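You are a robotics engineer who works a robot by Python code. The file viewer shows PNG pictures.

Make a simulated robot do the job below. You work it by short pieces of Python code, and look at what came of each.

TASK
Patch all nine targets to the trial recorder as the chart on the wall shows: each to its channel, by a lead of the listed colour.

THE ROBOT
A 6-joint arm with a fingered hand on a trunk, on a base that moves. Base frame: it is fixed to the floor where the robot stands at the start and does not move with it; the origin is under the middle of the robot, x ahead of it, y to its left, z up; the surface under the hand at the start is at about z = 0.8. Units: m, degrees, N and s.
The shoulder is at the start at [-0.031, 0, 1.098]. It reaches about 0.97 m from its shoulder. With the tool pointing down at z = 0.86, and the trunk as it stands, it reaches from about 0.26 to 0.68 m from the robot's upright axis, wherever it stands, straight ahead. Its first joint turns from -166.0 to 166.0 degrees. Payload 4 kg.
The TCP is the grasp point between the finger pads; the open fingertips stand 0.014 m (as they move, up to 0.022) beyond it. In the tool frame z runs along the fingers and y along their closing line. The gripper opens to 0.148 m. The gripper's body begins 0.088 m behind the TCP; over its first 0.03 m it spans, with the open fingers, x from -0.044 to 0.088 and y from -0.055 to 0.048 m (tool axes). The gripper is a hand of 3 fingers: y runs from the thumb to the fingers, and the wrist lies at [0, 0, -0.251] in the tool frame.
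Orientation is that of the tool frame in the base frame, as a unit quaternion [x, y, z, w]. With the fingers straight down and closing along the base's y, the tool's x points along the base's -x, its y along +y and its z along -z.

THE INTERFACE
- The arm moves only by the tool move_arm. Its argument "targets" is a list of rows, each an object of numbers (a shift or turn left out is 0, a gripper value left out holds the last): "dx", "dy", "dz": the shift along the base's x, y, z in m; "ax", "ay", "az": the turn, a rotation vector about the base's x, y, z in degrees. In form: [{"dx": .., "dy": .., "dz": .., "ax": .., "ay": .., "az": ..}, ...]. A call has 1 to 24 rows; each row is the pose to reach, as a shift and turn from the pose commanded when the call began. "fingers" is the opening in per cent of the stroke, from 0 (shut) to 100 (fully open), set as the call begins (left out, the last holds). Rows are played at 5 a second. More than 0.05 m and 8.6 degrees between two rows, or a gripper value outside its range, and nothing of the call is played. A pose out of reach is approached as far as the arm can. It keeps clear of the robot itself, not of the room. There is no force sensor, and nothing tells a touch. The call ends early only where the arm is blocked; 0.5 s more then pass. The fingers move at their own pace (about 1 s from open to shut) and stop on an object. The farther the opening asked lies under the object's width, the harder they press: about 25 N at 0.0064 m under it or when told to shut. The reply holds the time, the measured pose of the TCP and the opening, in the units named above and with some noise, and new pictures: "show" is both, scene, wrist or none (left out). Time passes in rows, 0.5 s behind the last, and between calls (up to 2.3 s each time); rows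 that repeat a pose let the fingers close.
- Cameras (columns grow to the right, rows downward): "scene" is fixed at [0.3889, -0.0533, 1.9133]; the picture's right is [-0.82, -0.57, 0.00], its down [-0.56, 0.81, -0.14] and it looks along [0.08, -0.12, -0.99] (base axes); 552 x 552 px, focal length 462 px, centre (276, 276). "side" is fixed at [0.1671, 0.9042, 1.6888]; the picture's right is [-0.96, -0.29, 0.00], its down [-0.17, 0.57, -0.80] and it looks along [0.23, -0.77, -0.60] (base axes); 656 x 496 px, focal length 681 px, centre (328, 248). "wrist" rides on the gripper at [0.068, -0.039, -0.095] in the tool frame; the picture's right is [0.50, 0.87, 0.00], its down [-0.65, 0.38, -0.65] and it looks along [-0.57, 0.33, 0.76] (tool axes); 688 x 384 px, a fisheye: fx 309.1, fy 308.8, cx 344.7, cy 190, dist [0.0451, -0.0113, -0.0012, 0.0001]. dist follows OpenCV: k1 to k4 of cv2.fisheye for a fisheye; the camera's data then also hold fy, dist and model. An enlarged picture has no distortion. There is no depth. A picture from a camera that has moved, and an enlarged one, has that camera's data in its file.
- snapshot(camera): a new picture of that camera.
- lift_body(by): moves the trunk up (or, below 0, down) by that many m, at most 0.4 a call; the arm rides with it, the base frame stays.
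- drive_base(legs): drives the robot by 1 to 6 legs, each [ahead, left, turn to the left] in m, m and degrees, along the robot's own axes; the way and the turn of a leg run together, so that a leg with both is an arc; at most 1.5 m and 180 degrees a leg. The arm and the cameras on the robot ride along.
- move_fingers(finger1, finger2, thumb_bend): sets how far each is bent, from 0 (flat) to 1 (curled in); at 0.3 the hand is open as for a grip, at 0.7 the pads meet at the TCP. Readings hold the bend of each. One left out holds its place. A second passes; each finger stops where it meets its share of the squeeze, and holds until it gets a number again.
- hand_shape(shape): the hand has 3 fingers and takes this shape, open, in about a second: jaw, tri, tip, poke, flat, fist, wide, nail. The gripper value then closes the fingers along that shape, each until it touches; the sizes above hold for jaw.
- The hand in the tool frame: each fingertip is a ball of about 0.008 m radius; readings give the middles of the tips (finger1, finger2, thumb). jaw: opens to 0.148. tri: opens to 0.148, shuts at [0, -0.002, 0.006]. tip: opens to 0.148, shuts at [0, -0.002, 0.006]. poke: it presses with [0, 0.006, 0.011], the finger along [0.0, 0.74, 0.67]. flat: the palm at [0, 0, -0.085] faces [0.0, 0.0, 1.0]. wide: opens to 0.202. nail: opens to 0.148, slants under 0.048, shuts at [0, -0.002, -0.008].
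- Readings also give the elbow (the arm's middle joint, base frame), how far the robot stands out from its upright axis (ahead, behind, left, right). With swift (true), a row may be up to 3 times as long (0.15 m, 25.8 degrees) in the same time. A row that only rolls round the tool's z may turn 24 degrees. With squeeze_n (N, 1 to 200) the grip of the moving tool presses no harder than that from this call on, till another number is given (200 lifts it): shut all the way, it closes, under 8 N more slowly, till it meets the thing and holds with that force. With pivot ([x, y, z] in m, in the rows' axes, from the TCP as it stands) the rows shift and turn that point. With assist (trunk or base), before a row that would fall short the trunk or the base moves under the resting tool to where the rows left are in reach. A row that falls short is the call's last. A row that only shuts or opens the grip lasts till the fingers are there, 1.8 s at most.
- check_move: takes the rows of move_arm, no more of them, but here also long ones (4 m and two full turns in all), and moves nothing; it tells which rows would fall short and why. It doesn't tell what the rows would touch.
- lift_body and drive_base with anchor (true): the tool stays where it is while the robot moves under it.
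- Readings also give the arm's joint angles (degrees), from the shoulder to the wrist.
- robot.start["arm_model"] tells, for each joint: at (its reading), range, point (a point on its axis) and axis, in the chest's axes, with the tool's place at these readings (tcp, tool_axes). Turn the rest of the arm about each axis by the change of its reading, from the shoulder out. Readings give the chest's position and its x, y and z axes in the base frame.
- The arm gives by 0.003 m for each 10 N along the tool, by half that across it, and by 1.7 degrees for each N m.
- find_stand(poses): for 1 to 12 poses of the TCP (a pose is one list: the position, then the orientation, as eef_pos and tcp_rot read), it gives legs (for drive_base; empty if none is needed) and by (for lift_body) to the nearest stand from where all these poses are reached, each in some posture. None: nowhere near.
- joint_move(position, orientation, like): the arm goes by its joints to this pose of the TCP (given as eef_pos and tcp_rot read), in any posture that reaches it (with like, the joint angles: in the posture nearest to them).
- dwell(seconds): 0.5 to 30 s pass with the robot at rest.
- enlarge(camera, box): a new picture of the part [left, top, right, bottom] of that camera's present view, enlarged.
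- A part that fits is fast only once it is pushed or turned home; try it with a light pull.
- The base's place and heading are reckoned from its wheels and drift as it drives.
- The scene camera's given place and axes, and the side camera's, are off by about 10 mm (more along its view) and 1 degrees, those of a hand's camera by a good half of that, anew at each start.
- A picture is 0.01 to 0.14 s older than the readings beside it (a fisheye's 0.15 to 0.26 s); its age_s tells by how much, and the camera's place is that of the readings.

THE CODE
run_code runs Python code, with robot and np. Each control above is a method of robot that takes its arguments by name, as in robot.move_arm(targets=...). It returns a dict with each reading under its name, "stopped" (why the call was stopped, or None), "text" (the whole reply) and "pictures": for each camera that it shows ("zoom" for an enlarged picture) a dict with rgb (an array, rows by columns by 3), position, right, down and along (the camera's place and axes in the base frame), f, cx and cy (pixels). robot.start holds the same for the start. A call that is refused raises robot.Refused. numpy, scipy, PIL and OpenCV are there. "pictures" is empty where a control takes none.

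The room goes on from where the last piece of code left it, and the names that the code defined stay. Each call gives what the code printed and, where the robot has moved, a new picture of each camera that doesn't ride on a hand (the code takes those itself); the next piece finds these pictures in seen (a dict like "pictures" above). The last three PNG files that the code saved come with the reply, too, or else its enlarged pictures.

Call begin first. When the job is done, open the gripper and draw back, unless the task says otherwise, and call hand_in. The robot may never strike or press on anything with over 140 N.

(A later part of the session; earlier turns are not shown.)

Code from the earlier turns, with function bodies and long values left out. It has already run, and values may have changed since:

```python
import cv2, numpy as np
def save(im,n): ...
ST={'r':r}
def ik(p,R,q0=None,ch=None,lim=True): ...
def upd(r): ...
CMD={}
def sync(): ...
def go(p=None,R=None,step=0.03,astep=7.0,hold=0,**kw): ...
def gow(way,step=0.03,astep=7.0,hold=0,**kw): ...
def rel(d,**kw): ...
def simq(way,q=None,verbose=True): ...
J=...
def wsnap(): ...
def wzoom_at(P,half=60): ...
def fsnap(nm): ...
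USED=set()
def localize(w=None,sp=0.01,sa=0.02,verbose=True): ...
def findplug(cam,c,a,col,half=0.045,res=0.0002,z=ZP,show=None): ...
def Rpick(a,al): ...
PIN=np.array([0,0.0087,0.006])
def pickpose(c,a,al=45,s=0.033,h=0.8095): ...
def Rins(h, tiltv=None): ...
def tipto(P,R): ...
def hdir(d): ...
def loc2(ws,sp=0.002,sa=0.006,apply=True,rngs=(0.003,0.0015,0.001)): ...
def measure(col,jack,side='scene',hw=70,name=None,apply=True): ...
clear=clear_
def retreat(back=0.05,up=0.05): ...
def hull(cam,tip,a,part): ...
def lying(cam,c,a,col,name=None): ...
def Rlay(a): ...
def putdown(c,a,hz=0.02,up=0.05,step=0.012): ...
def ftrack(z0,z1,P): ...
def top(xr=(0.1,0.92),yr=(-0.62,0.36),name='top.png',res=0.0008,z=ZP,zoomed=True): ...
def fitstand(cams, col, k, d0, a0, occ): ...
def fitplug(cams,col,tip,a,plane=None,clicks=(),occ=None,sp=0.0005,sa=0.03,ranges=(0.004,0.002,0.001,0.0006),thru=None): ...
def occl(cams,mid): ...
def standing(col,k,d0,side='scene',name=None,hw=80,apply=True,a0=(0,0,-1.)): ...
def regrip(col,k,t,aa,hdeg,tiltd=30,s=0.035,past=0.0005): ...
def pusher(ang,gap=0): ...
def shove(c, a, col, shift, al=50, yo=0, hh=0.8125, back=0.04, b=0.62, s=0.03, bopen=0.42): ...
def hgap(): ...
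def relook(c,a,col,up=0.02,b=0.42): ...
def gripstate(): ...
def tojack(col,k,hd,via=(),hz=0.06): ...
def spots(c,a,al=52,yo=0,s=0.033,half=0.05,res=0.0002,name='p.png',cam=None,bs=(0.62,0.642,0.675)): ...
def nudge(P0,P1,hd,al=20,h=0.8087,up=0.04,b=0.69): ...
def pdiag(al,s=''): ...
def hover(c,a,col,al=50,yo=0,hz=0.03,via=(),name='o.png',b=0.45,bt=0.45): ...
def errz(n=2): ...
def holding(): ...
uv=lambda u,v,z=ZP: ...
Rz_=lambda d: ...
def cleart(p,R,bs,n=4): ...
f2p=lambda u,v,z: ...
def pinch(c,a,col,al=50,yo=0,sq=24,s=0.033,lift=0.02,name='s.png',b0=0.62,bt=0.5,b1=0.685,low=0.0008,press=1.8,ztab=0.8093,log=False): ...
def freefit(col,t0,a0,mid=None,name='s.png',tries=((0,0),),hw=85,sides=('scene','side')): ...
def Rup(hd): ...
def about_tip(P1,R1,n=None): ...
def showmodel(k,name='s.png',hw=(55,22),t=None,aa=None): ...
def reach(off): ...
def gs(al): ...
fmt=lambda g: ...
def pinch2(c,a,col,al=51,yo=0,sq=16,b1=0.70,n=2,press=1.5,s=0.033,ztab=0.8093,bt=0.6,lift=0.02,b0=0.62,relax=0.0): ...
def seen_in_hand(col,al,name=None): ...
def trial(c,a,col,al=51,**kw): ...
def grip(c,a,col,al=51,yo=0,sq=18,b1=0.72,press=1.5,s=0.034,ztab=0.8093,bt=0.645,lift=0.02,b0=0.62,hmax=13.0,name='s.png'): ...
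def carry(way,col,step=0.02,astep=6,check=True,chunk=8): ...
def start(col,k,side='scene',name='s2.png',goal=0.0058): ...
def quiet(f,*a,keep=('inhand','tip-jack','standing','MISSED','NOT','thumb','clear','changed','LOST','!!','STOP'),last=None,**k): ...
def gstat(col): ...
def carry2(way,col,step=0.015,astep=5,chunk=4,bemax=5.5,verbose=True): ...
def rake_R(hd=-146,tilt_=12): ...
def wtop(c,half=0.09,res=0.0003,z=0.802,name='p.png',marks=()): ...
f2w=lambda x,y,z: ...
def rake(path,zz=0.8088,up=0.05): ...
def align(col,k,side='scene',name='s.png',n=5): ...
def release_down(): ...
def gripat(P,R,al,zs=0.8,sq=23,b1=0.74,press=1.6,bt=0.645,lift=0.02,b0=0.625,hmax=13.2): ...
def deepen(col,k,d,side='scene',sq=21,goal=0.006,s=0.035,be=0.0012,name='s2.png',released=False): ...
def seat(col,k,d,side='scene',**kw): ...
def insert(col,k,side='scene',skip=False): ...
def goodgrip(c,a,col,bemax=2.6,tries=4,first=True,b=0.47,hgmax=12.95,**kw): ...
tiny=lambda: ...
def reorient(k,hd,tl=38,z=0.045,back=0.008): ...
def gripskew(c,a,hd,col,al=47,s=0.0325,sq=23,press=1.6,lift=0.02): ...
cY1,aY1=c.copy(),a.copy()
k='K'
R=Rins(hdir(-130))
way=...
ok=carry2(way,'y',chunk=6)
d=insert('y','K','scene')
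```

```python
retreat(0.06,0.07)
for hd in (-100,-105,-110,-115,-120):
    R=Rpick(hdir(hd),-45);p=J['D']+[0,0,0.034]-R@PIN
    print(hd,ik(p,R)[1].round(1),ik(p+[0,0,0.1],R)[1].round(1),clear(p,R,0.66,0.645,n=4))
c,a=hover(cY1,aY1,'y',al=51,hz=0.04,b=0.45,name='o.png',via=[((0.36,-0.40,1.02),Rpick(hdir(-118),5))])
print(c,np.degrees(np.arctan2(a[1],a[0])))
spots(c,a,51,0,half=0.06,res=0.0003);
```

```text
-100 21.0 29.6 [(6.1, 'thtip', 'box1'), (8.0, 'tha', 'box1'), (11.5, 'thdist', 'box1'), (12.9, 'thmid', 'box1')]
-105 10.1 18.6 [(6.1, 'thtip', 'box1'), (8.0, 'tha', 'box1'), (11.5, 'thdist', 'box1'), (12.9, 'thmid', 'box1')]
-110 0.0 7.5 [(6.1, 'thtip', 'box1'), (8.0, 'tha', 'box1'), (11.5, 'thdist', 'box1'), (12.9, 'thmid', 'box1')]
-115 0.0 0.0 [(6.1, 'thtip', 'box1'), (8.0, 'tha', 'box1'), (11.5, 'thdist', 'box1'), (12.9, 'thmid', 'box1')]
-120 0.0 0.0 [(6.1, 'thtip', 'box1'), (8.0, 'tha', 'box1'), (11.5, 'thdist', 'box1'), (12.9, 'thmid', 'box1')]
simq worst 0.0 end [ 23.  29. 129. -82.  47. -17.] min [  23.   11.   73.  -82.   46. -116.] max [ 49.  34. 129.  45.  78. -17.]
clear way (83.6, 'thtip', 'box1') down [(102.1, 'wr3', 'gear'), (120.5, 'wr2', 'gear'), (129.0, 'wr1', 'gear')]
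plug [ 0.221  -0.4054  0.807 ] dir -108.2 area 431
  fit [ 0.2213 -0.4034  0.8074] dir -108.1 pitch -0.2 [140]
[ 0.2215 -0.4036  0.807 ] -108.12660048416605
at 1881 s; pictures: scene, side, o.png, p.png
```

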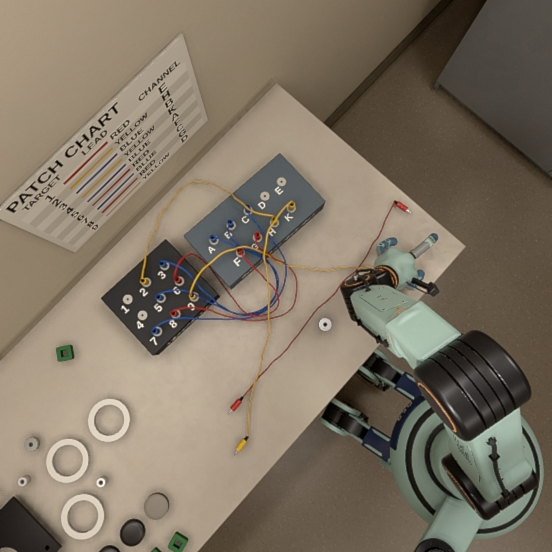

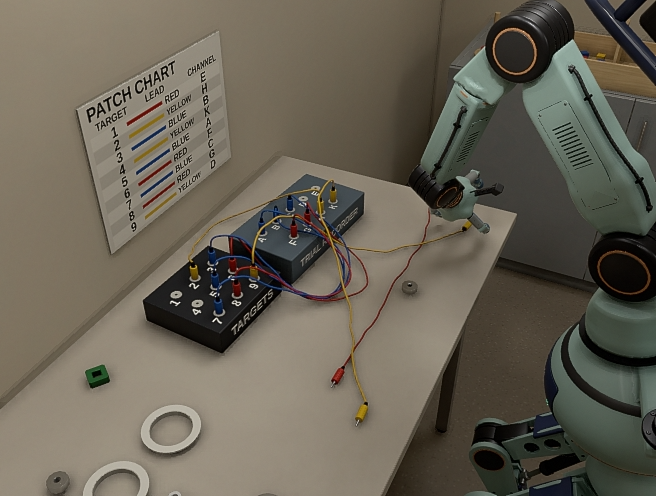

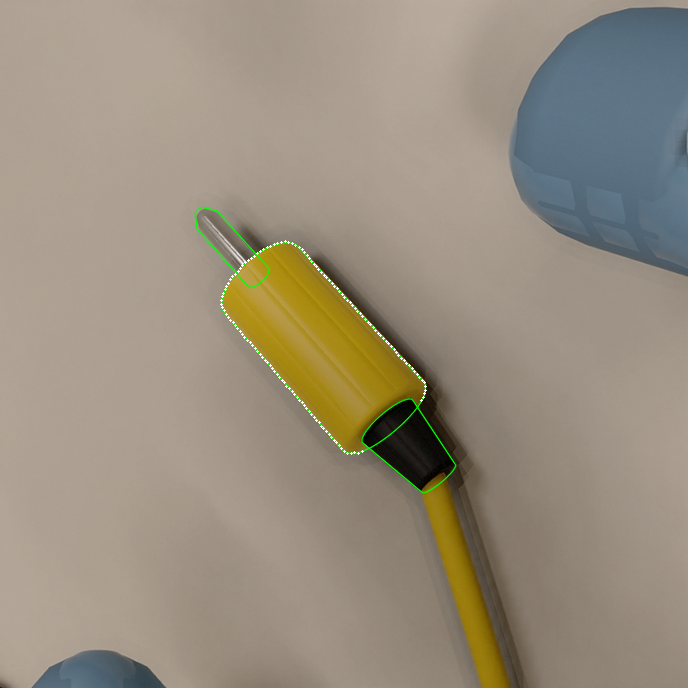

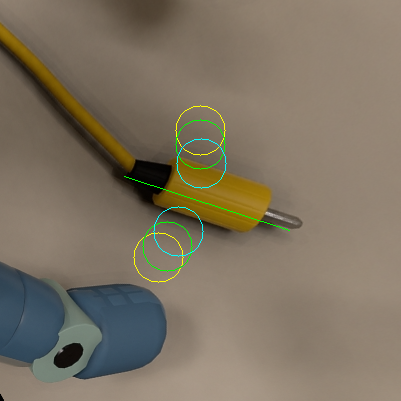

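```python
gow([(CMD['p']+[0,0,0.08],CMD['R']),((0.36,-0.36,1.04),Rpick(hdir(-120),5))],hold=1)
upd(robot.drive_base(legs=[[0.04,-0.035,0]])); sync()
go((0.52,-0.32,1.05),Rpick(hdir(-132),-10),hold=3); L=localize(); CMD['p'],CMD['R']=L[0],L[1]; loc2([wsnap()])
print(ST['r']['robot x, y, heading'])
c,a=hover(c,a,'y',al=51,hz=0.04,b=0.45,name='o.png',via=[((0.36,-0.40,1.02),Rpick(hdir(-118),5))])
ok,c,a=goodgrip(c,a,'y',tries=3,hmax=13.0,press=1.7,sq=22);print(ok,gstat('y'),c);tiny()
```

```text
loc 14DE rms 0.02 [-1.6767 -2.5486 -0.3171] [-0.3785 -0.0847  0.1253]
loc2 12456789BCDEGHK inl 574/574 [ 0.57 -0.33 -0.08] [0.07 0.13 0.04]
[0.0212, -0.0998, -0.0]
simq worst 0.0 end [ 20.  26. 138. -86.  47.  -8.] min [  20.    5.   78.  -86.   45. -102.] max [ 40.  26. 139.  13.  73.  -8.]
clear way (110.3, 'f2tip', 'neckK') down [(102.4, 'wr3', 'gear'), (121.2, 'wr2', 'gear'), (129.8, 'wr1', 'gear')]
plug [ 0.2201 -0.4056  0.807 ] dir -108.0 area 432
  fit [ 0.2205 -0.4037  0.8073] dir -107.7 pitch -0.5 [140]
  down1.6  x 17.0 -17.5 u -0.2 -0.3 f -2.3 -1.2 hg 17.3
  sq       x 13.0 -12.6 u  2.1  2.8 f  1.3  2.3 hg 12.8
  up       x 13.0 -12.6 u  2.1  2.8 f  1.3  2.3 hg 12.8
   inhand tip [  0.5 -12.6  33.8] alpha 51.7 skew -0.0 s 33.3 beyond 3.0 halfgap 12.8 n [83]
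  fit [ 0.2207 -0.4043  0.8076] dir -106.5 pitch -0.2 [140]
  down1.0  x 15.9 -17.3 u -0.7 -0.5 f  0.1 -1.6 hg 16.6
  sq       x 11.5 -15.4 u  2.9  1.1 f  1.7  2.0 hg 13.5
  sq       x  9.9 -15.5 u  8.0  1.1 f  4.1  2.7 hg 13.2
  up       x  9.4 -15.5 u  7.1  1.1 f  3.4  2.7 hg 12.8
   inhand tip [ -1.8 -16.6  34. ] alpha 48.7 skew 1.2 s 34.5 beyond 3.4 halfgap 12.4 n [64]
  fit [ 0.2211 -0.409   0.8062] dir -109.3 pitch 0.6 [133]
  down0.7  x 16.5 -16.1 u -0.3 -1.3 f  0.1 -0.9 hg 16.3
  sq       x 13.5 -11.8 u  2.2  3.4 f  1.9  1.3 hg 12.7
  up       x 13.5 -12.4 u  2.2  2.8 f  1.9  1.9 hg 13.0
   inhand tip [  0.5 -13.8  32.8] alpha 49.8 skew 0.0 s 33.0 beyond 2.6 halfgap 12.9 n [80]
False {'al': np.float64(49.952028955517996), 'sk': np.float64(-0.08074499001829127), 's': np.float64(33.00376706824049), 'be': np.float64(2.556473577181327), 'n': 79} [ 0.2209 -0.4086  0.807 ]
at 1934 s; pictures: scene, side, o.png, x.png
```

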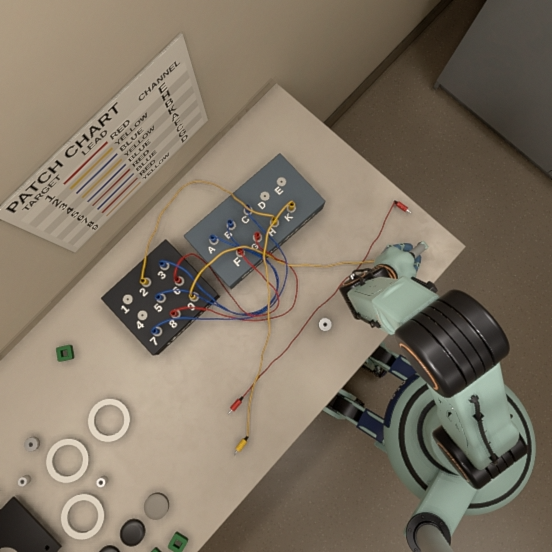

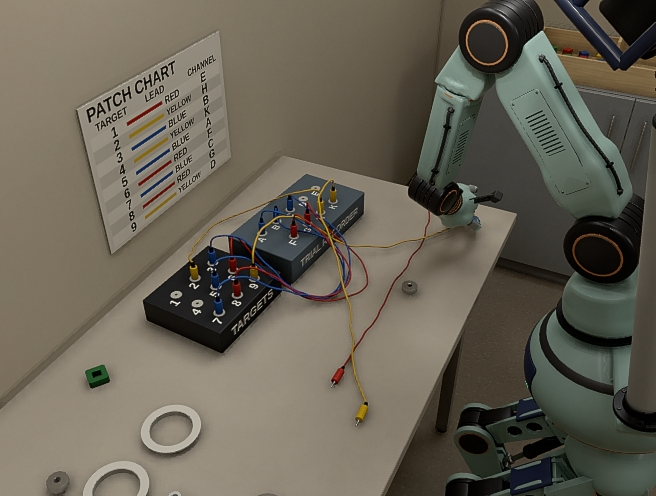

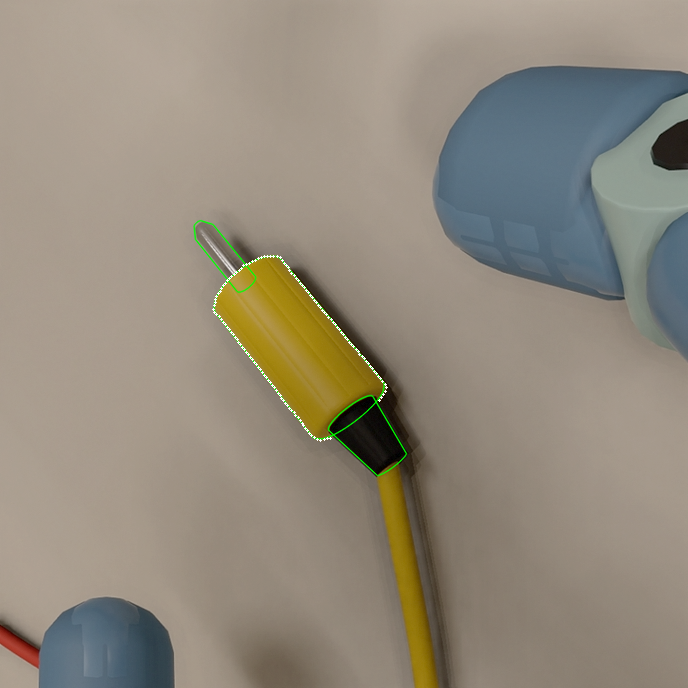

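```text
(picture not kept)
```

```python
release_down()
ok,c,a=goodgrip(c,a,'y',tries=3,first=False,hmax=13.0,press=2.1,sq=22);print(ok,gstat('y'),c);tiny()
```

```text
fit [ 0.2223 -0.4103  0.8062] dir -108.1 pitch 1.0 [131]
  down2.0  x 15.6 -16.2 u  0.1 -0.8 f  0.7 -0.6 hg 15.9
  sq       x 12.7 -14.4 u  4.0  2.2 f  1.9  1.8 hg 13.6
  sq       x 10.0 -14.2 u  6.3  4.1 f  2.9  3.6 hg 12.2
  up       x 10.0 -14.2 u  6.3  4.1 f  2.9  3.6 hg 12.2
   inhand tip [ -0.6 -17.6  31.1] alpha 46.7 skew 1.0 s 32.7 beyond 3.0 halfgap 12.1 n [63]
  fit [ 0.2234 -0.4122  0.8078] dir -110.4 pitch 0.3 [141]
  down1.3  x 15.4 -16.6 u  0.1  0.3 f  0.2 -0.7 hg 16.0
  sq       x 11.8 -14.4 u  1.6  1.1 f  2.8  1.9 hg 13.1
  sq       x 11.1 -12.7 u  5.9  3.4 f  3.5  3.0 hg 12.0
  up       x 11.1 -12.7 u  5.9  3.4 f  3.5  3.0 hg 12.0
   inhand tip [ -0.5 -17.1  31.7] alpha 48.4 skew 0.4 s 32.9 beyond 2.3 halfgap 11.9 n [65]
True {'al': np.float64(48.37047778897468), 'sk': np.float64(0.32590523161729906), 's': np.float64(32.83374950266586), 'be': np.float64(2.2831784828414525), 'n': 64} [ 0.2237 -0.4126  0.807 ]
at 1970 s; pictures: scene, side, o.png, x.png
```

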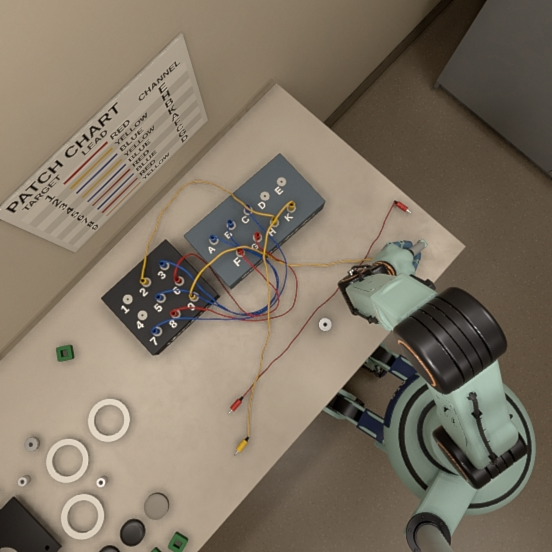

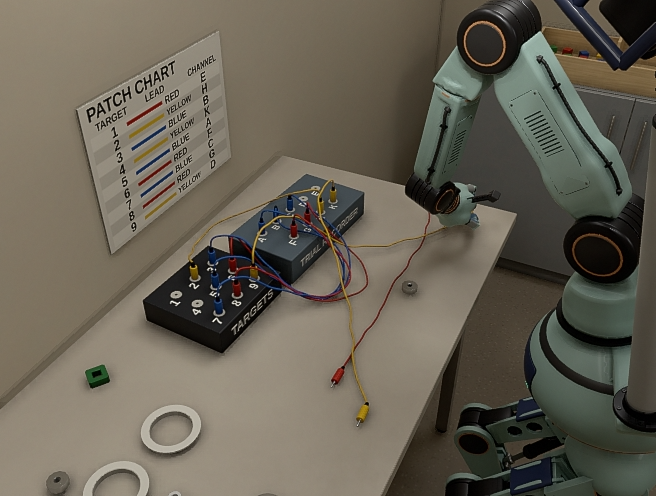

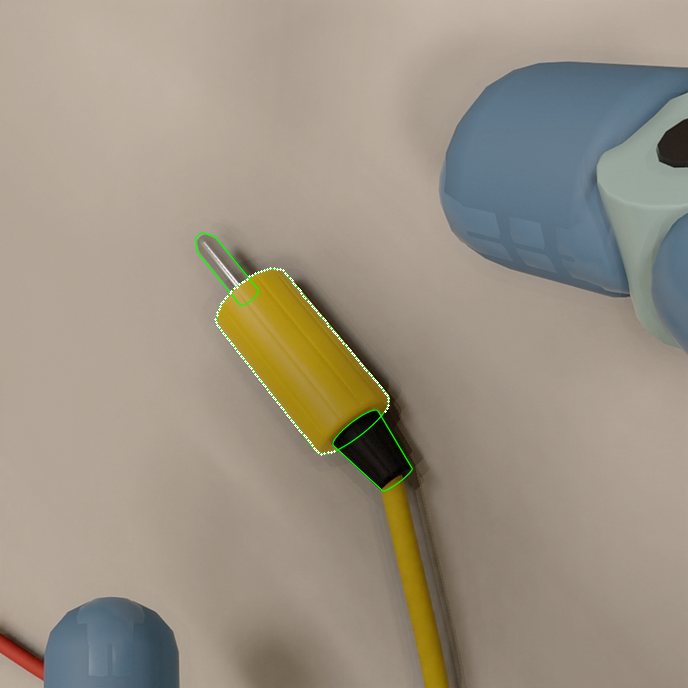

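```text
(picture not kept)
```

```python
k='D';R=Rins(hdir(-108))
way=[((0.29,-0.375,0.93),Rpick(hdir(-110),30)),((0.41,-0.32,1.0),Rpick(hdir(-110),-10)),((0.52,-0.305,1.01),R),(tipto(J[k]+[0.0,0.0,0.10],R),R),(tipto(J[k]+[0,0,0.016],R),R)]
simq(way)
ok=carry2(way,'y',chunk=6);print(ok)
if ok: im=measure('y',k,'scene',name='s.png')
```

```text
simq worst 0.0 end [  36.   50.   54.   45.   86. -120.] min [  23.    6.   48.  -69.   42. -122.] max [ 39.  50. 133.  45.  93. -31.]
min clear (25.5, 'thtip', 'box1')
   [ 0.27 -0.38  0.91] al 48 sk 0 s 32.8 be 1.9 n 65 x 11.4 -12.7 u  5.0  3.3 f  3.7  3.0 hg 12.1
   [ 0.34 -0.35  0.96] al 48 sk 0 s 32.8 be 2.1 n 65 x 11.4 -12.7 u  5.0  3.3 f  3.7  3.0 hg 12.1
   [ 0.41 -0.32  1.  ] al 48 sk 0 s 32.9 be 2.2 n 67 x 11.4 -12.7 u  5.0  3.3 f  3.7  3.0 hg 12.1
   [ 0.49 -0.31  1.01] al 47 sk 0 s 32.9 be 2.4 n 59 x 11.4 -12.7 u  5.0  3.3 f  3.7  3.0 hg 12.1
   [ 0.57 -0.32  1.  ] al 47 sk 0 s 32.9 be 2.4 n 66 x 11.4 -12.7 u  5.0  3.3 f  3.7  3.0 hg 12.1
   [ 0.58 -0.32  0.93] al 47 sk 0 s 32.9 be 2.4 n 64 x 11.4 -12.7 u  5.0  3.3 f  3.7  3.0 hg 12.1
   [ 0.58 -0.32  0.91] al 47 sk 0 s 32.9 be 2.4 n 60 x 11.4 -12.7 u  5.0  3.3 f  3.7  3.0 hg 12.1
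True
loc2 28BCDEGCD inl 340/343 [ 1.1   0.8  -0.61] [ 0.52  0.15 -0.01]
inhand tip [ -1.1 -16.6  32.9] alpha 48.5 skew -0.2 s 33.4 beyond 2.9 halfgap 12.1 n [56, 58]
  tip-jack [ 1.94  2.01 14.88] lean [0.4 0.5]
at 1984 s; pictures: scene, side, s.png
```

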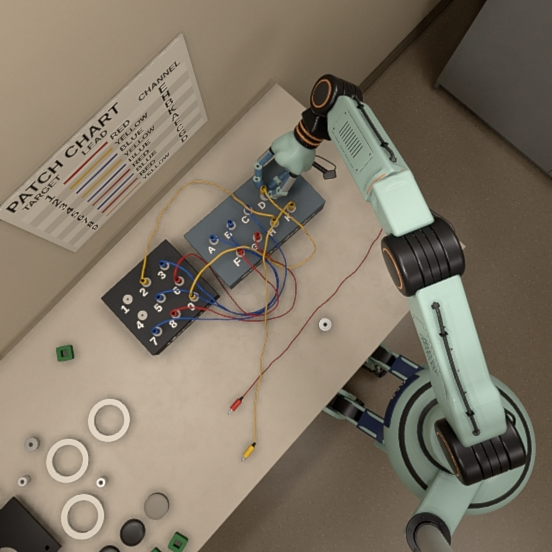

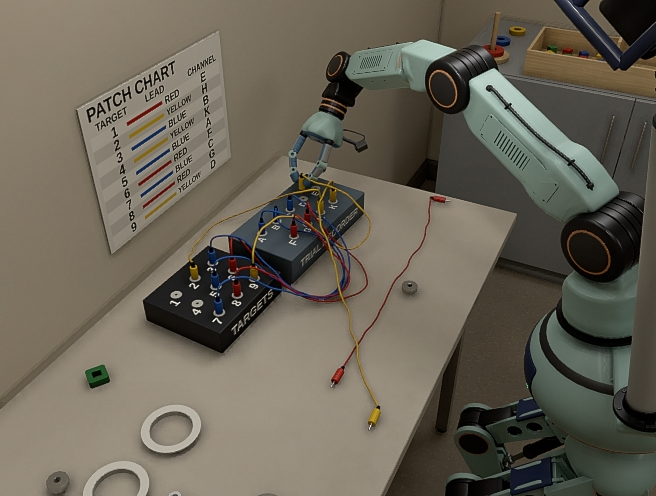

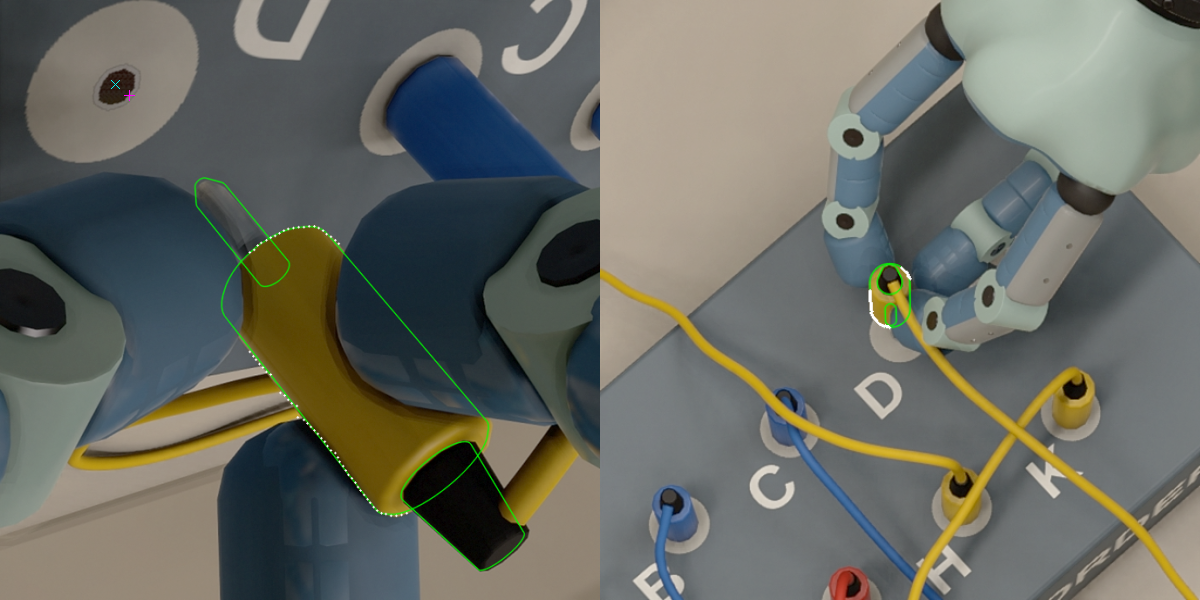

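```python
d=insert('y','D','scene');print(d,USED)
```

```text
inhand tip [ -1.1 -16.6  32.7] alpha 48.5 skew -0.3 s 33.3 beyond 2.8 halfgap 12.1 n [63, 58]
  tip-jack [ 2.01  1.95 13.84] lean [0.4 0.5]
inhand tip [ -1.2 -16.7  32.7] alpha 48.5 skew -0.4 s 33.3 beyond 2.8 halfgap 12.1 n [63, 55]
  tip-jack [0.35 0.01 2.66] lean [-0.1 -0.2]
  averaged tip-jack [0.43 0.1  2.59] lean [-0.1 -0.1]
inhand tip [ -2.1 -15.3  32.4] alpha 48.7 skew -2.0 s 32.2 beyond 3.4 halfgap 12.2 n [65, 50]
  tip-jack [ 0.21 -0.03 -4.8 ] lean [ 1.6 -0.5]
inhand tip [ -2.2 -16.   31.8] alpha 47.3 skew -2.3 s 32.1 beyond 3.3 halfgap 12.2 n [69, 56]
  tip-jack [ 0.14 -0.14 -7.28] lean [ 1.3 -1.9]
standing D depth 7.19 tip off [ 0.03 -0.16] lean [ 1.1 -2.2] [112, 120]
clear push [(11.2, 'thtip', 'box1'), (13.9, 'tha', 'box1'), (18.0, 'thdist', 'box1')]
standing D depth 8.01 tip off [-0.47 -0.07] lean [-4.  -1.6] [50, 46]
standing D depth 8.12 tip off [ 0.3  -0.24] lean [ 2.8 -1.9] [24, 62]
standing D depth 9.58 tip off [ 0.32 -0.83] lean [ 1.3 -5.6] [0, 80]
standing D depth 7.62 tip off [ 0.03 -0.92] lean [ 0.2 -8. ] [18, 78]
standing D depth 7.15 tip off [-0.08 -0.11] lean [ 0.1 -2.1] [135, 127]
NOT HOME
0.0071489240106505925 {'F', '3', 'B', 'G', 'H', '5', 'C', 'K', '2', 'A', '7', '6', '8', '9'}
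at 2009 s; pictures: scene, side, s3.png
```

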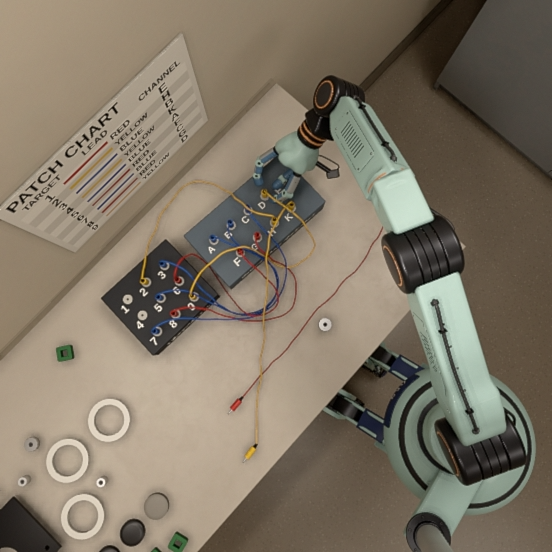

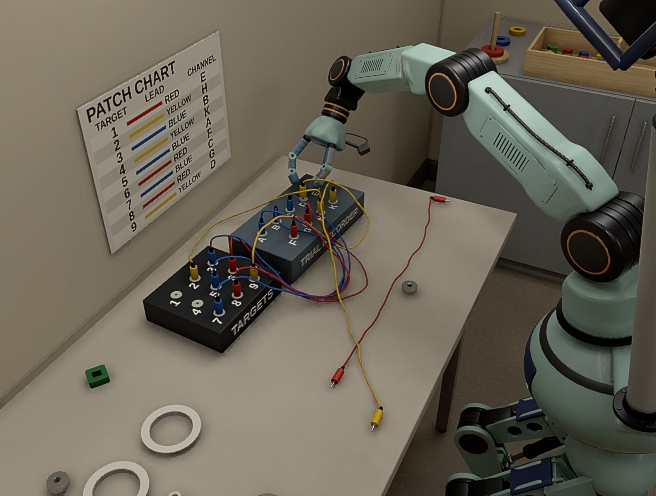

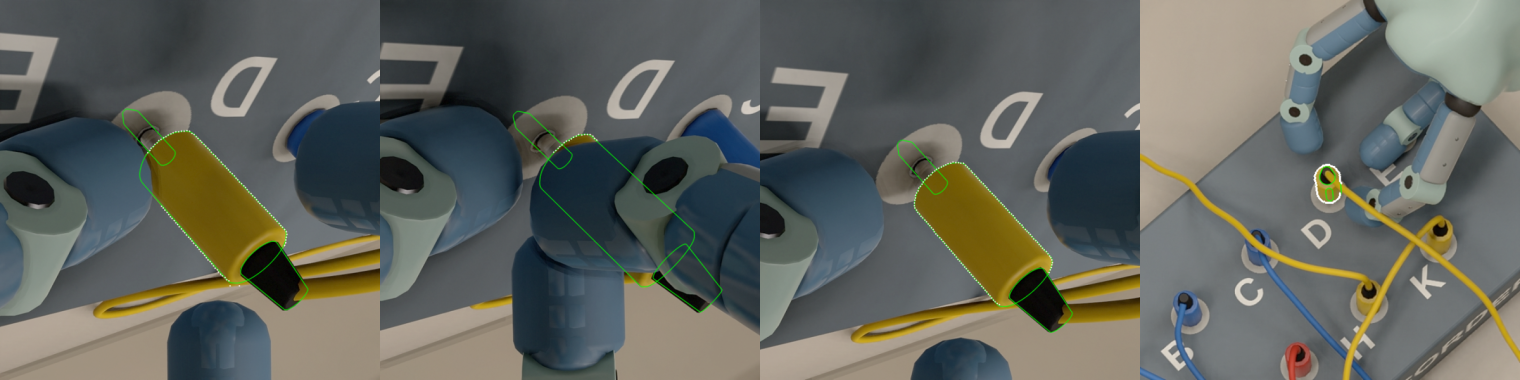

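```python
rel(hdir(-108)*0.012+[0,0,0.04],step=0.008,hold=0)
reorient('D',-140,z=0.085,back=0.004)
rel((0,0,-0.038),step=0.006,hold=3)
print(clear(CMD['p']-[0,0,0.018],CMD['R'],0.68,0.64,n=4))
d,t,aa,im=standing('y','D',0.0072,['scene','side'],name='s.png')
```

```text
(30.1, 'thdist', 'neckK')
simq worst 0.0 end [  36.   31.   83.   52.   59. -104.] min [  36.   31.   57.   46.   59. -116.] max [  38.   46.   83.   52.   84. -104.]
[(4.4, 'thtip', 'box1'), (7.6, 'tha', 'box1'), (12.4, 'thdist', 'box1'), (16.2, 'thb', 'box1')]
loc2 23ABED inl 143/145 [-0.41  0.94  0.77] [-0.09 -0.15 -0.07]
standing D depth 7.16 tip off [ 0.04 -0.06] lean [ 0.2 -1.9] [108, 94, 102]
at 2017 s; pictures: scene, side, s.png
```

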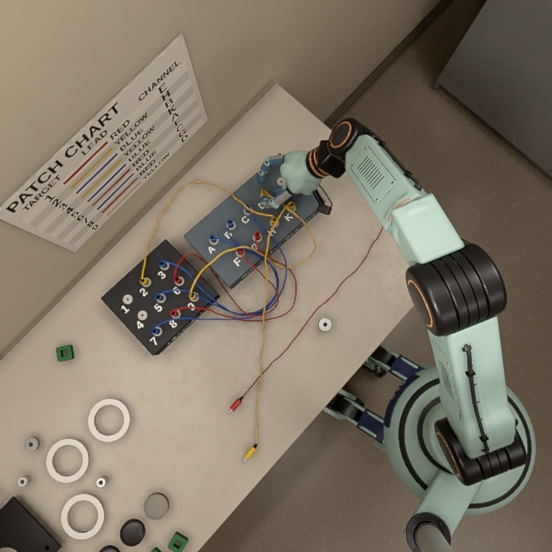

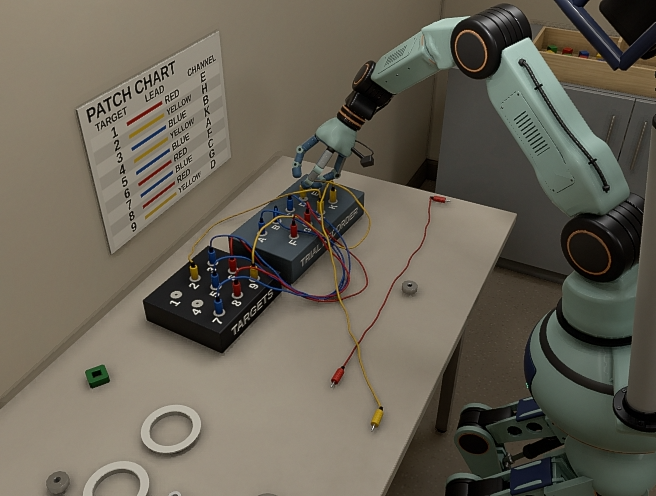

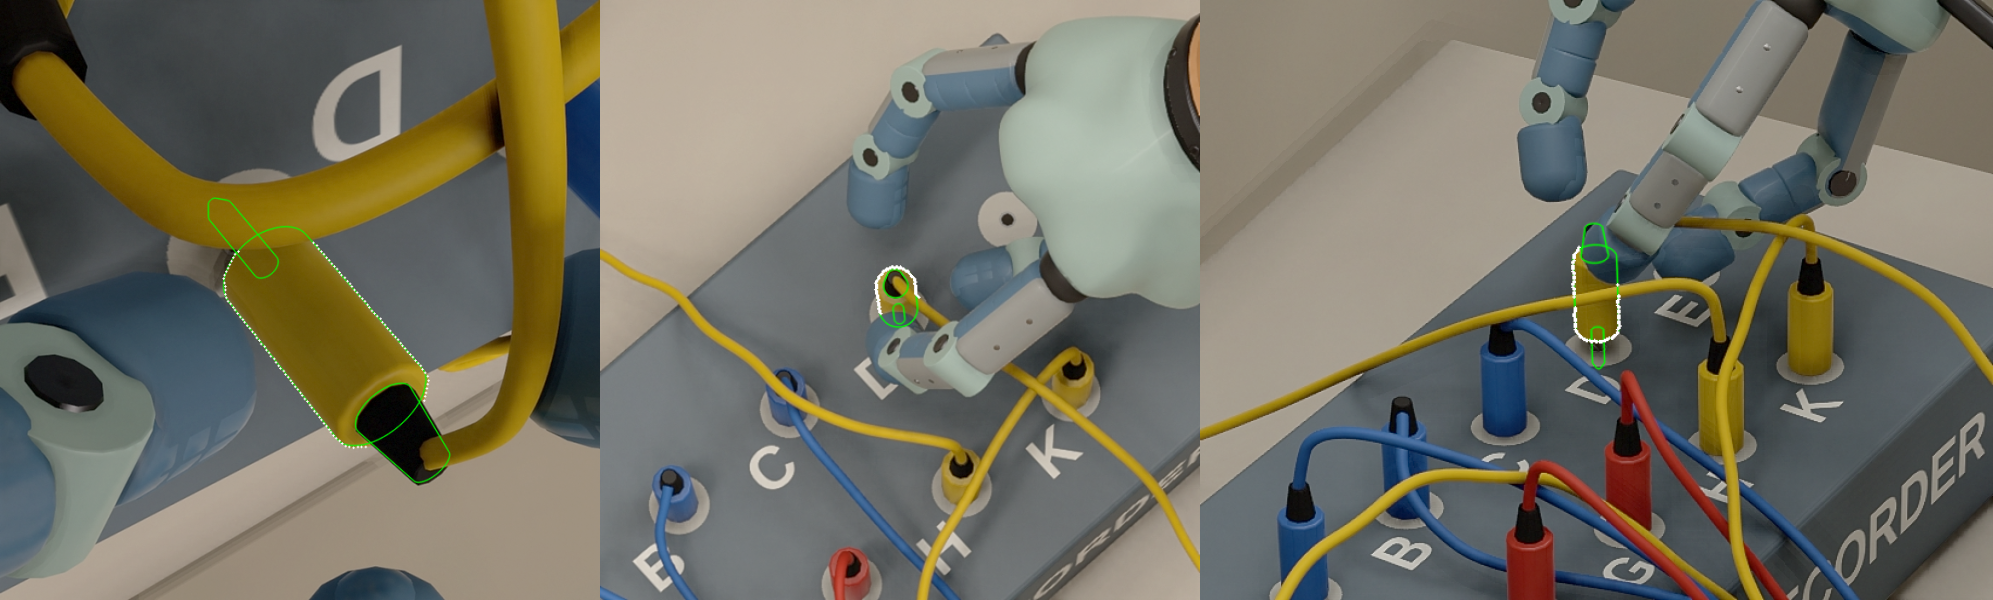

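```python
d=quiet(seat,'y','D',0.0072,unload=None,name='s3.png');print(d,USED)
```

```text
standing D depth 6.79 tip off [-0.11 -0.15] lean [ 0.1 -2.2] [117, 96]
clear push [(12.3, 'thtip', 'box1'), (15.6, 'tha', 'box1'), (18.9, 'thb', 'plugK')]
standing D depth 11.25 tip off [0.44 0.38] lean [2.2 2.4] [42, 10]
standing D depth 18.67 tip off [1.14 0.51] lean [3.3 3. ] [31, 3]
standing D depth 13.71 tip off [-0.05  0.2 ] lean [0.5 1.1] [72, 79]
0.013713555613865225 {'F', '3', 'B', 'G', 'H', '5', 'C', 'K', '2', 'A', '7', '6', 'D', '8', '9'}
at 2028 s; pictures: scene, side, s3.png
```

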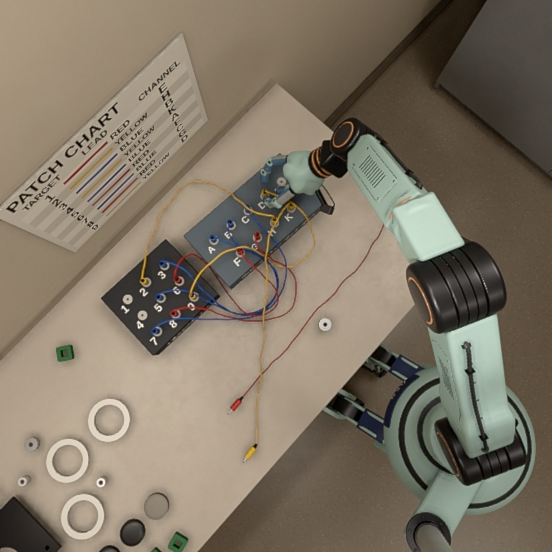

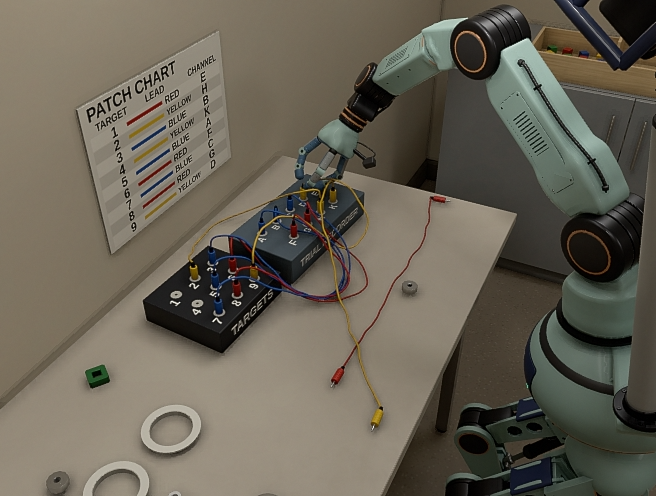

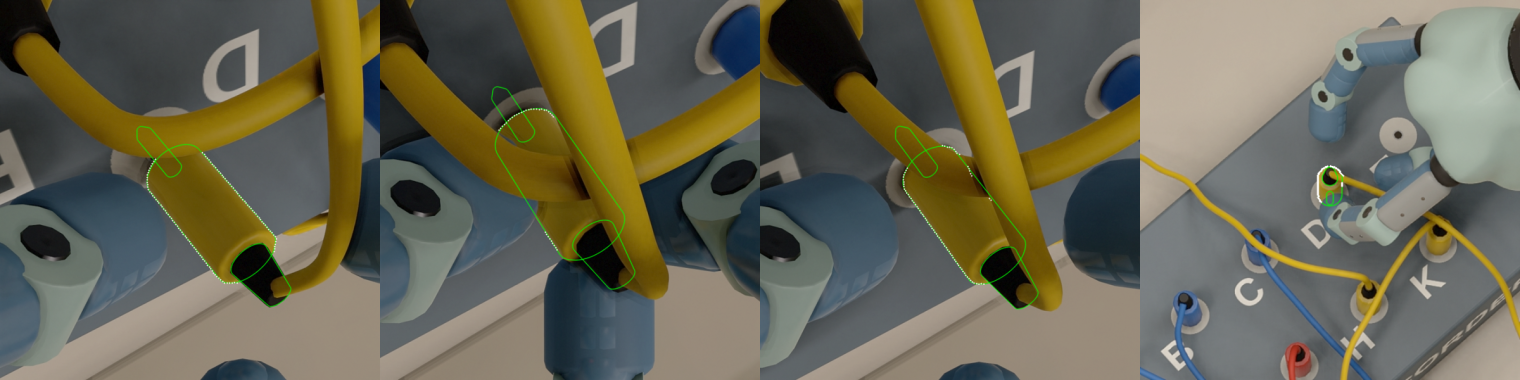

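```python
rel((0,0,0.045),step=0.01,hold=0);retreat(0.03,0.04)
way=[((0.36,-0.50,1.05),Rpick(hdir(-145),0))];simq(way);gow(way,hold=2)
cam=top((0.15,0.85),(-0.45,0.35),res=0.0007)
```

```text
simq worst 0.0 end [ 51.  21.  76.   8.  76. -87.] min [  42.   21.   76.    8.   66. -100.] max [ 51.  26.  82.  44.  76. -87.]
at 2033 s; pictures: scene, side, top.png
```

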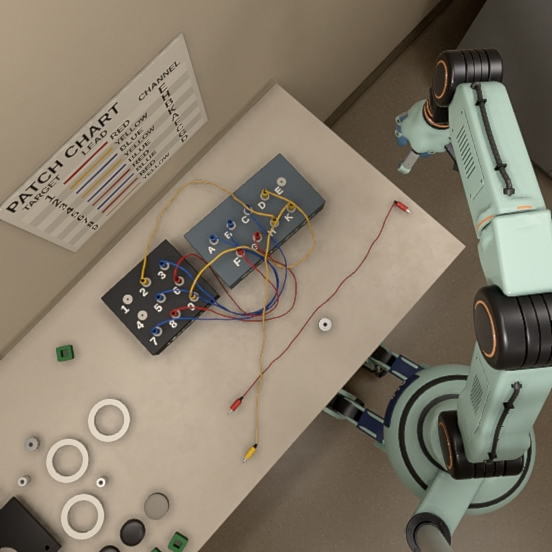

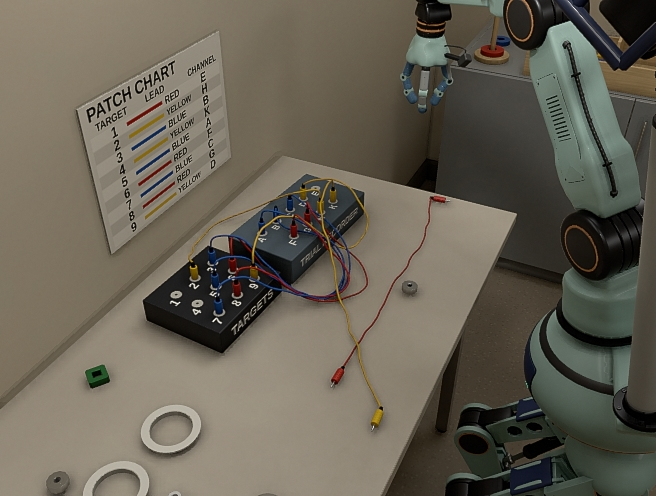

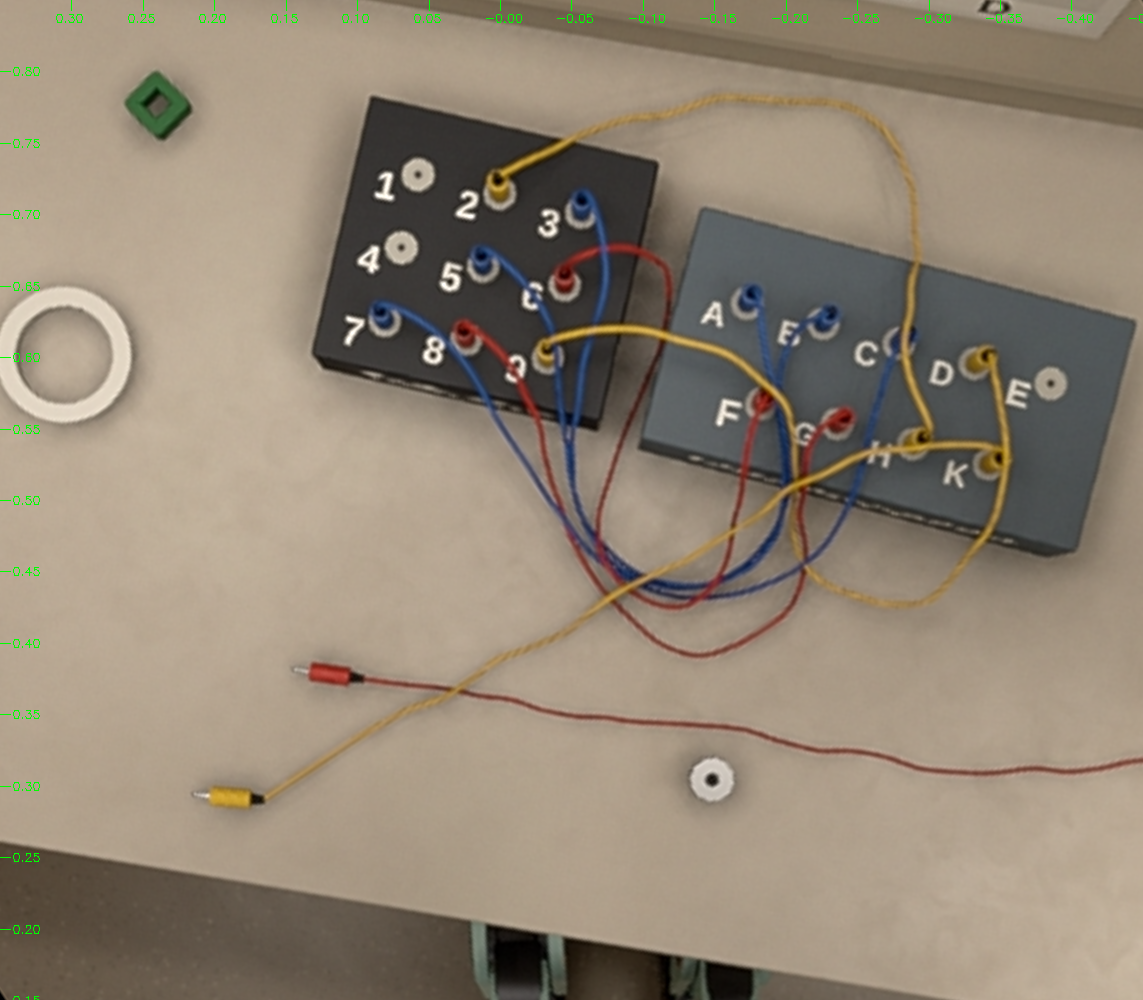

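```python
way=[((0.52,-0.05,1.13),Rpick(hdir(-150),-10))];gow(way,hold=2)
cam=top((0.15,0.65),(-0.6,-0.2),res=0.0005)
c,a=findplug(cam,(0.30,-0.495),hdir(180),'r');print(c,np.degrees(np.arctan2(a[1],a[0])))
for al in (40,45,51):
    p,R=pickpose(c,a,al=al,s=0.035,h=0.808)
    simq([((0.36,-0.45,1.03),Rpick(hdir(-170),15)),(p+[0,0,0.08],R),(p,R)]);print(clear(p,R,0.62,0.645))
print([ (j['range']) for j in robot.start['arm_model']['joints']] if 'joints' in robot.start['arm_model'] else robot.start['arm_model'])
```

```text
plug [ 0.3014 -0.4938  0.807 ] dir 176.3 area 406
[ 0.3014 -0.4938  0.807 ] 176.27125315972478
simq worst 0.0 end [ 40.  51.  69. -17.  85. -31.] min [  0.   7.  69. -17.  75. -50.] max [ 41.  51.  86.   4.  92. -30.]
[(97.7, 'f1base', 'box1'), (106.2, 'f1d', 'box1'), (106.6, 'palm', 'box1')]
simq worst 0.0 end [ 39.  55.  64. -19.  91. -31.] min [  0.   7.  64. -19.  75. -50.] max [ 41.  55.  86.   4.  97. -30.]
[(93.2, 'f1base', 'box1'), (100.7, 'palm', 'box1'), (102.9, 'cam', 'box1')]
simq worst 0.0 end [ 38.  59.  58. -21.  98. -31.] min [  0.   7.  58. -22.  75. -50.] max [ 41.  59.  86.   4. 104. -30.]
[(88.9, 'f1base', 'box1'), (90.2, 'wr3', 'box1'), (91.0, 'cam', 'box1')]
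{'at': [66.65, 5.75, 0.0, 101.56, 8.73, 69.37, -159.5], 'range': [[-164.0, 164.0], [-84.0, 118.0], [0.0, 0.0], [2.0, 147.0], [-164.0, 164.0], [-115.0, 115.0], [-172.0, 172.0]], 'point': [[0.03, 0.0, -0.1675], [0.03, 0.0, 0.0], [0.0345, -0.0103, 0.1118], [0.0599, -0.0691, 0.3687], [0.1062, -0.1765, 0.3721], [0.1951, -0.3825, 0.3022], [0.2059, -0.3825, 0.2331]], 'axis': [[0.0, 0.0, -1.0], [0.9181, 0.3964, 0.0], [0.0, 0.0, 0.0], [0.9181, 0.3964, 0.0], [0.3784, -0.8765, -0.2974], [0.9253, 0.3504, 0.1448], [0.1546, 0.0, -0.988]], 'slides': [False, False, False, False, False, False, False], 'tcp': [0.2339, -0.3825, 0.0546], 'tool_axes': [[-0.988, -0.0001, -0.1546], [-0.0001, 1.0, 0.0], [0.1546, 0.0, -0.988]]}
at 2037 s; pictures: scene, side, top.png
```

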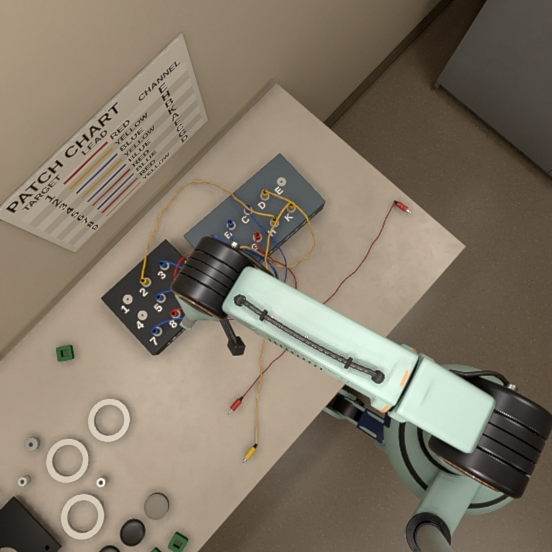

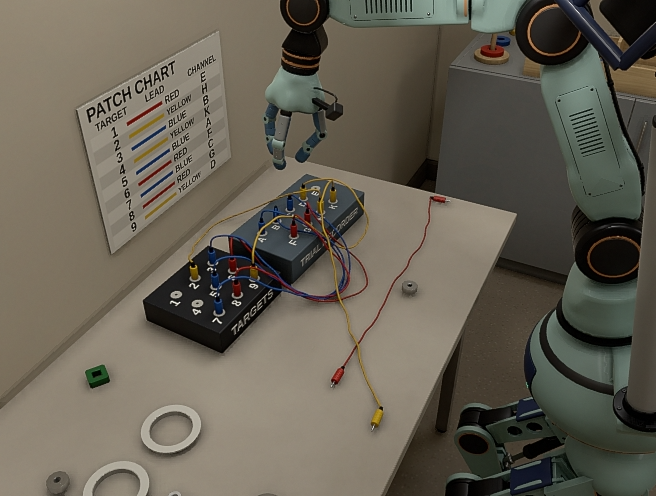

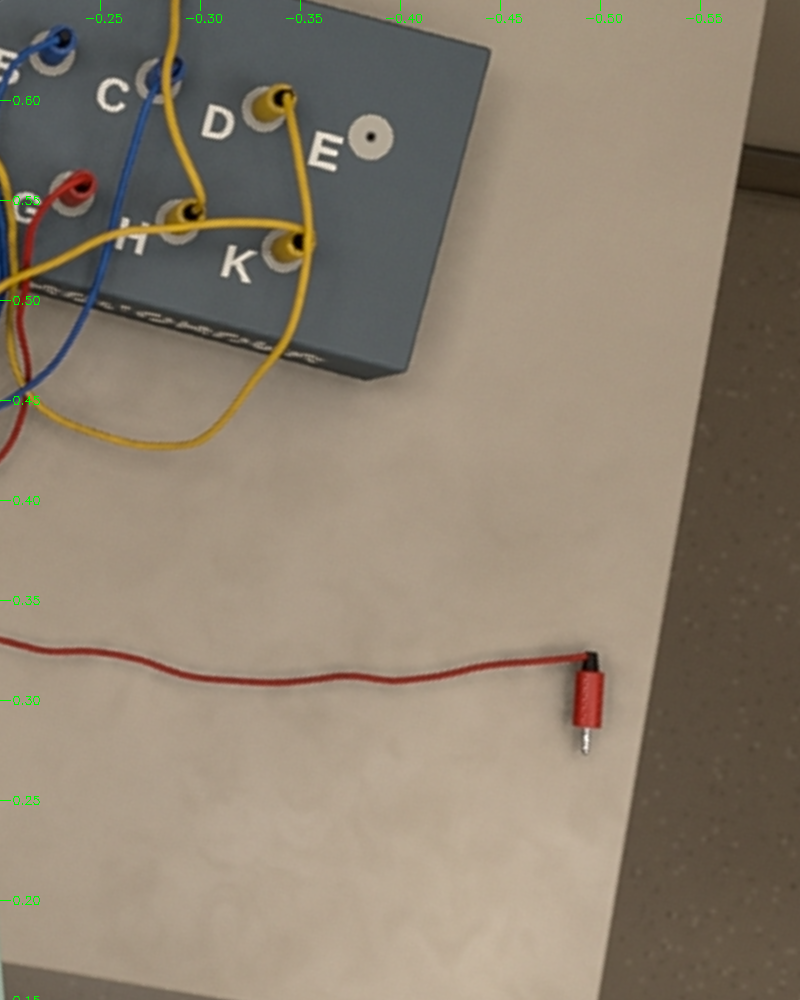

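```python
c,a=hover(c,a,'r',al=51,hz=0.04,b=0.45,name='o.png',via=[((0.38,-0.42,1.05),Rpick(hdir(-170),15))])
print(c,np.degrees(np.arctan2(a[1],a[0])))
spots(c,a,51,0,half=0.06,res=0.0003);
```

```text
simq worst 0.0 end [ 38.  59.  58. -21.  98. -31.] min [  0.   7.  58. -22.  75. -46.] max [ 39.  59.  84.   4. 104. -29.]
clear way (91.7, 'f1mid', 'box1') down [(88.9, 'f1base', 'box1'), (90.2, 'wr3', 'box1'), (91.0, 'cam', 'box1')]
plug [ 0.2998 -0.4935  0.807 ] dir 176.8 area 411
  fit [ 0.3006 -0.4944  0.8047] dir 176.1 pitch 0.9 [140]
[ 0.3016 -0.4934  0.807 ] 176.1043819025998
at 2044 s; pictures: scene, side, o.png, p.png
```

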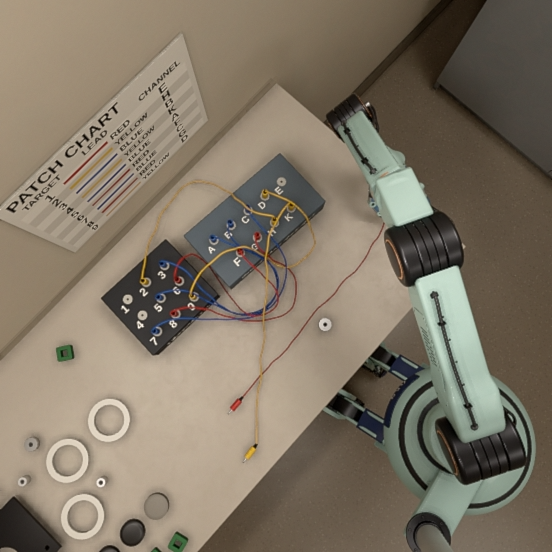

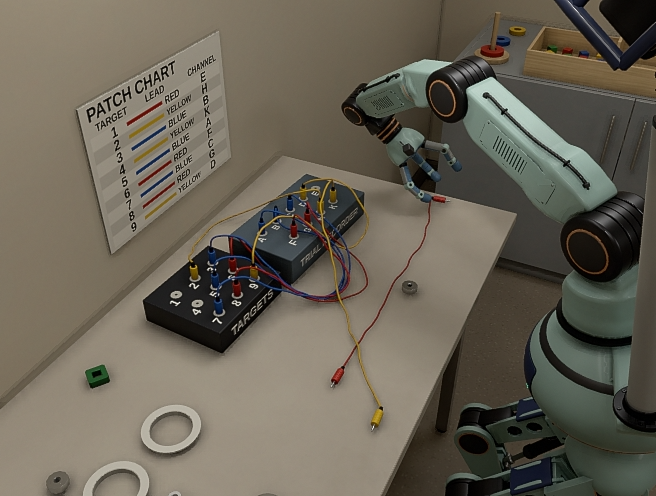

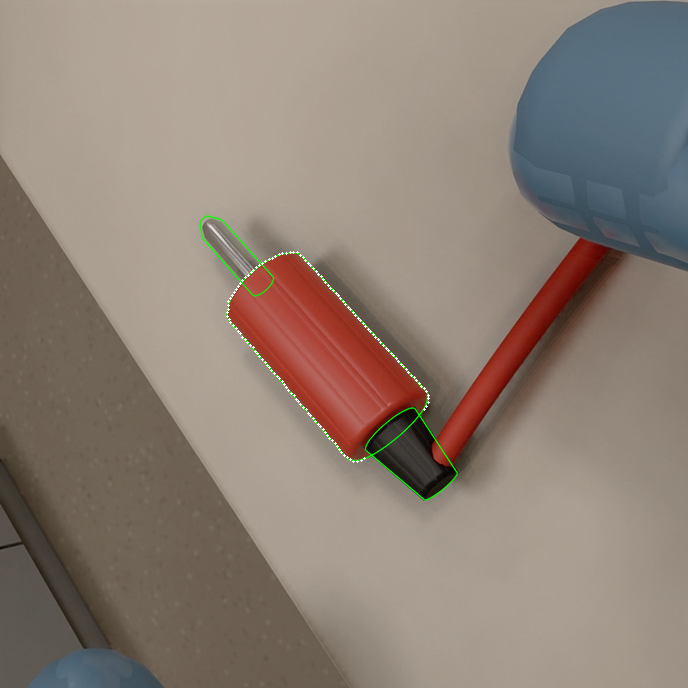

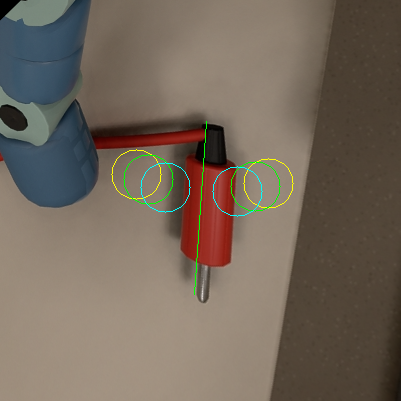

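```python
ok,c,a=goodgrip(c,a,'r',tries=1,hmax=13.0,press=2.2,sq=22,s=0.033);print(ok,gstat('r'),c);save(wzoom_at(c+[0,0,0.02],100)['rgb'],'s.png')
```

```text
down2.2  x 16.5 -15.7 u -0.9 -1.6 f -0.8 -1.3 hg 16.1
  sq       x 12.4 -13.0 u  2.8  1.6 f  2.0  3.5 hg 12.7
  up       x 13.3 -12.3 u  2.1  3.3 f  1.3  4.3 hg 12.9
   inhand tip [ 10.3 -12.4  32.8] alpha 51.7 skew 16.8 s 32.8 beyond 2.8 halfgap 12.8 n [88]
False {'al': np.float64(51.60610683105216), 'sk': np.float64(16.924103740097916), 's': np.float64(32.793518152190934), 'be': np.float64(2.768602056883518), 'n': 88} [ 0.3016 -0.4934  0.807 ]
at 2055 s; pictures: scene, side, s.png
```

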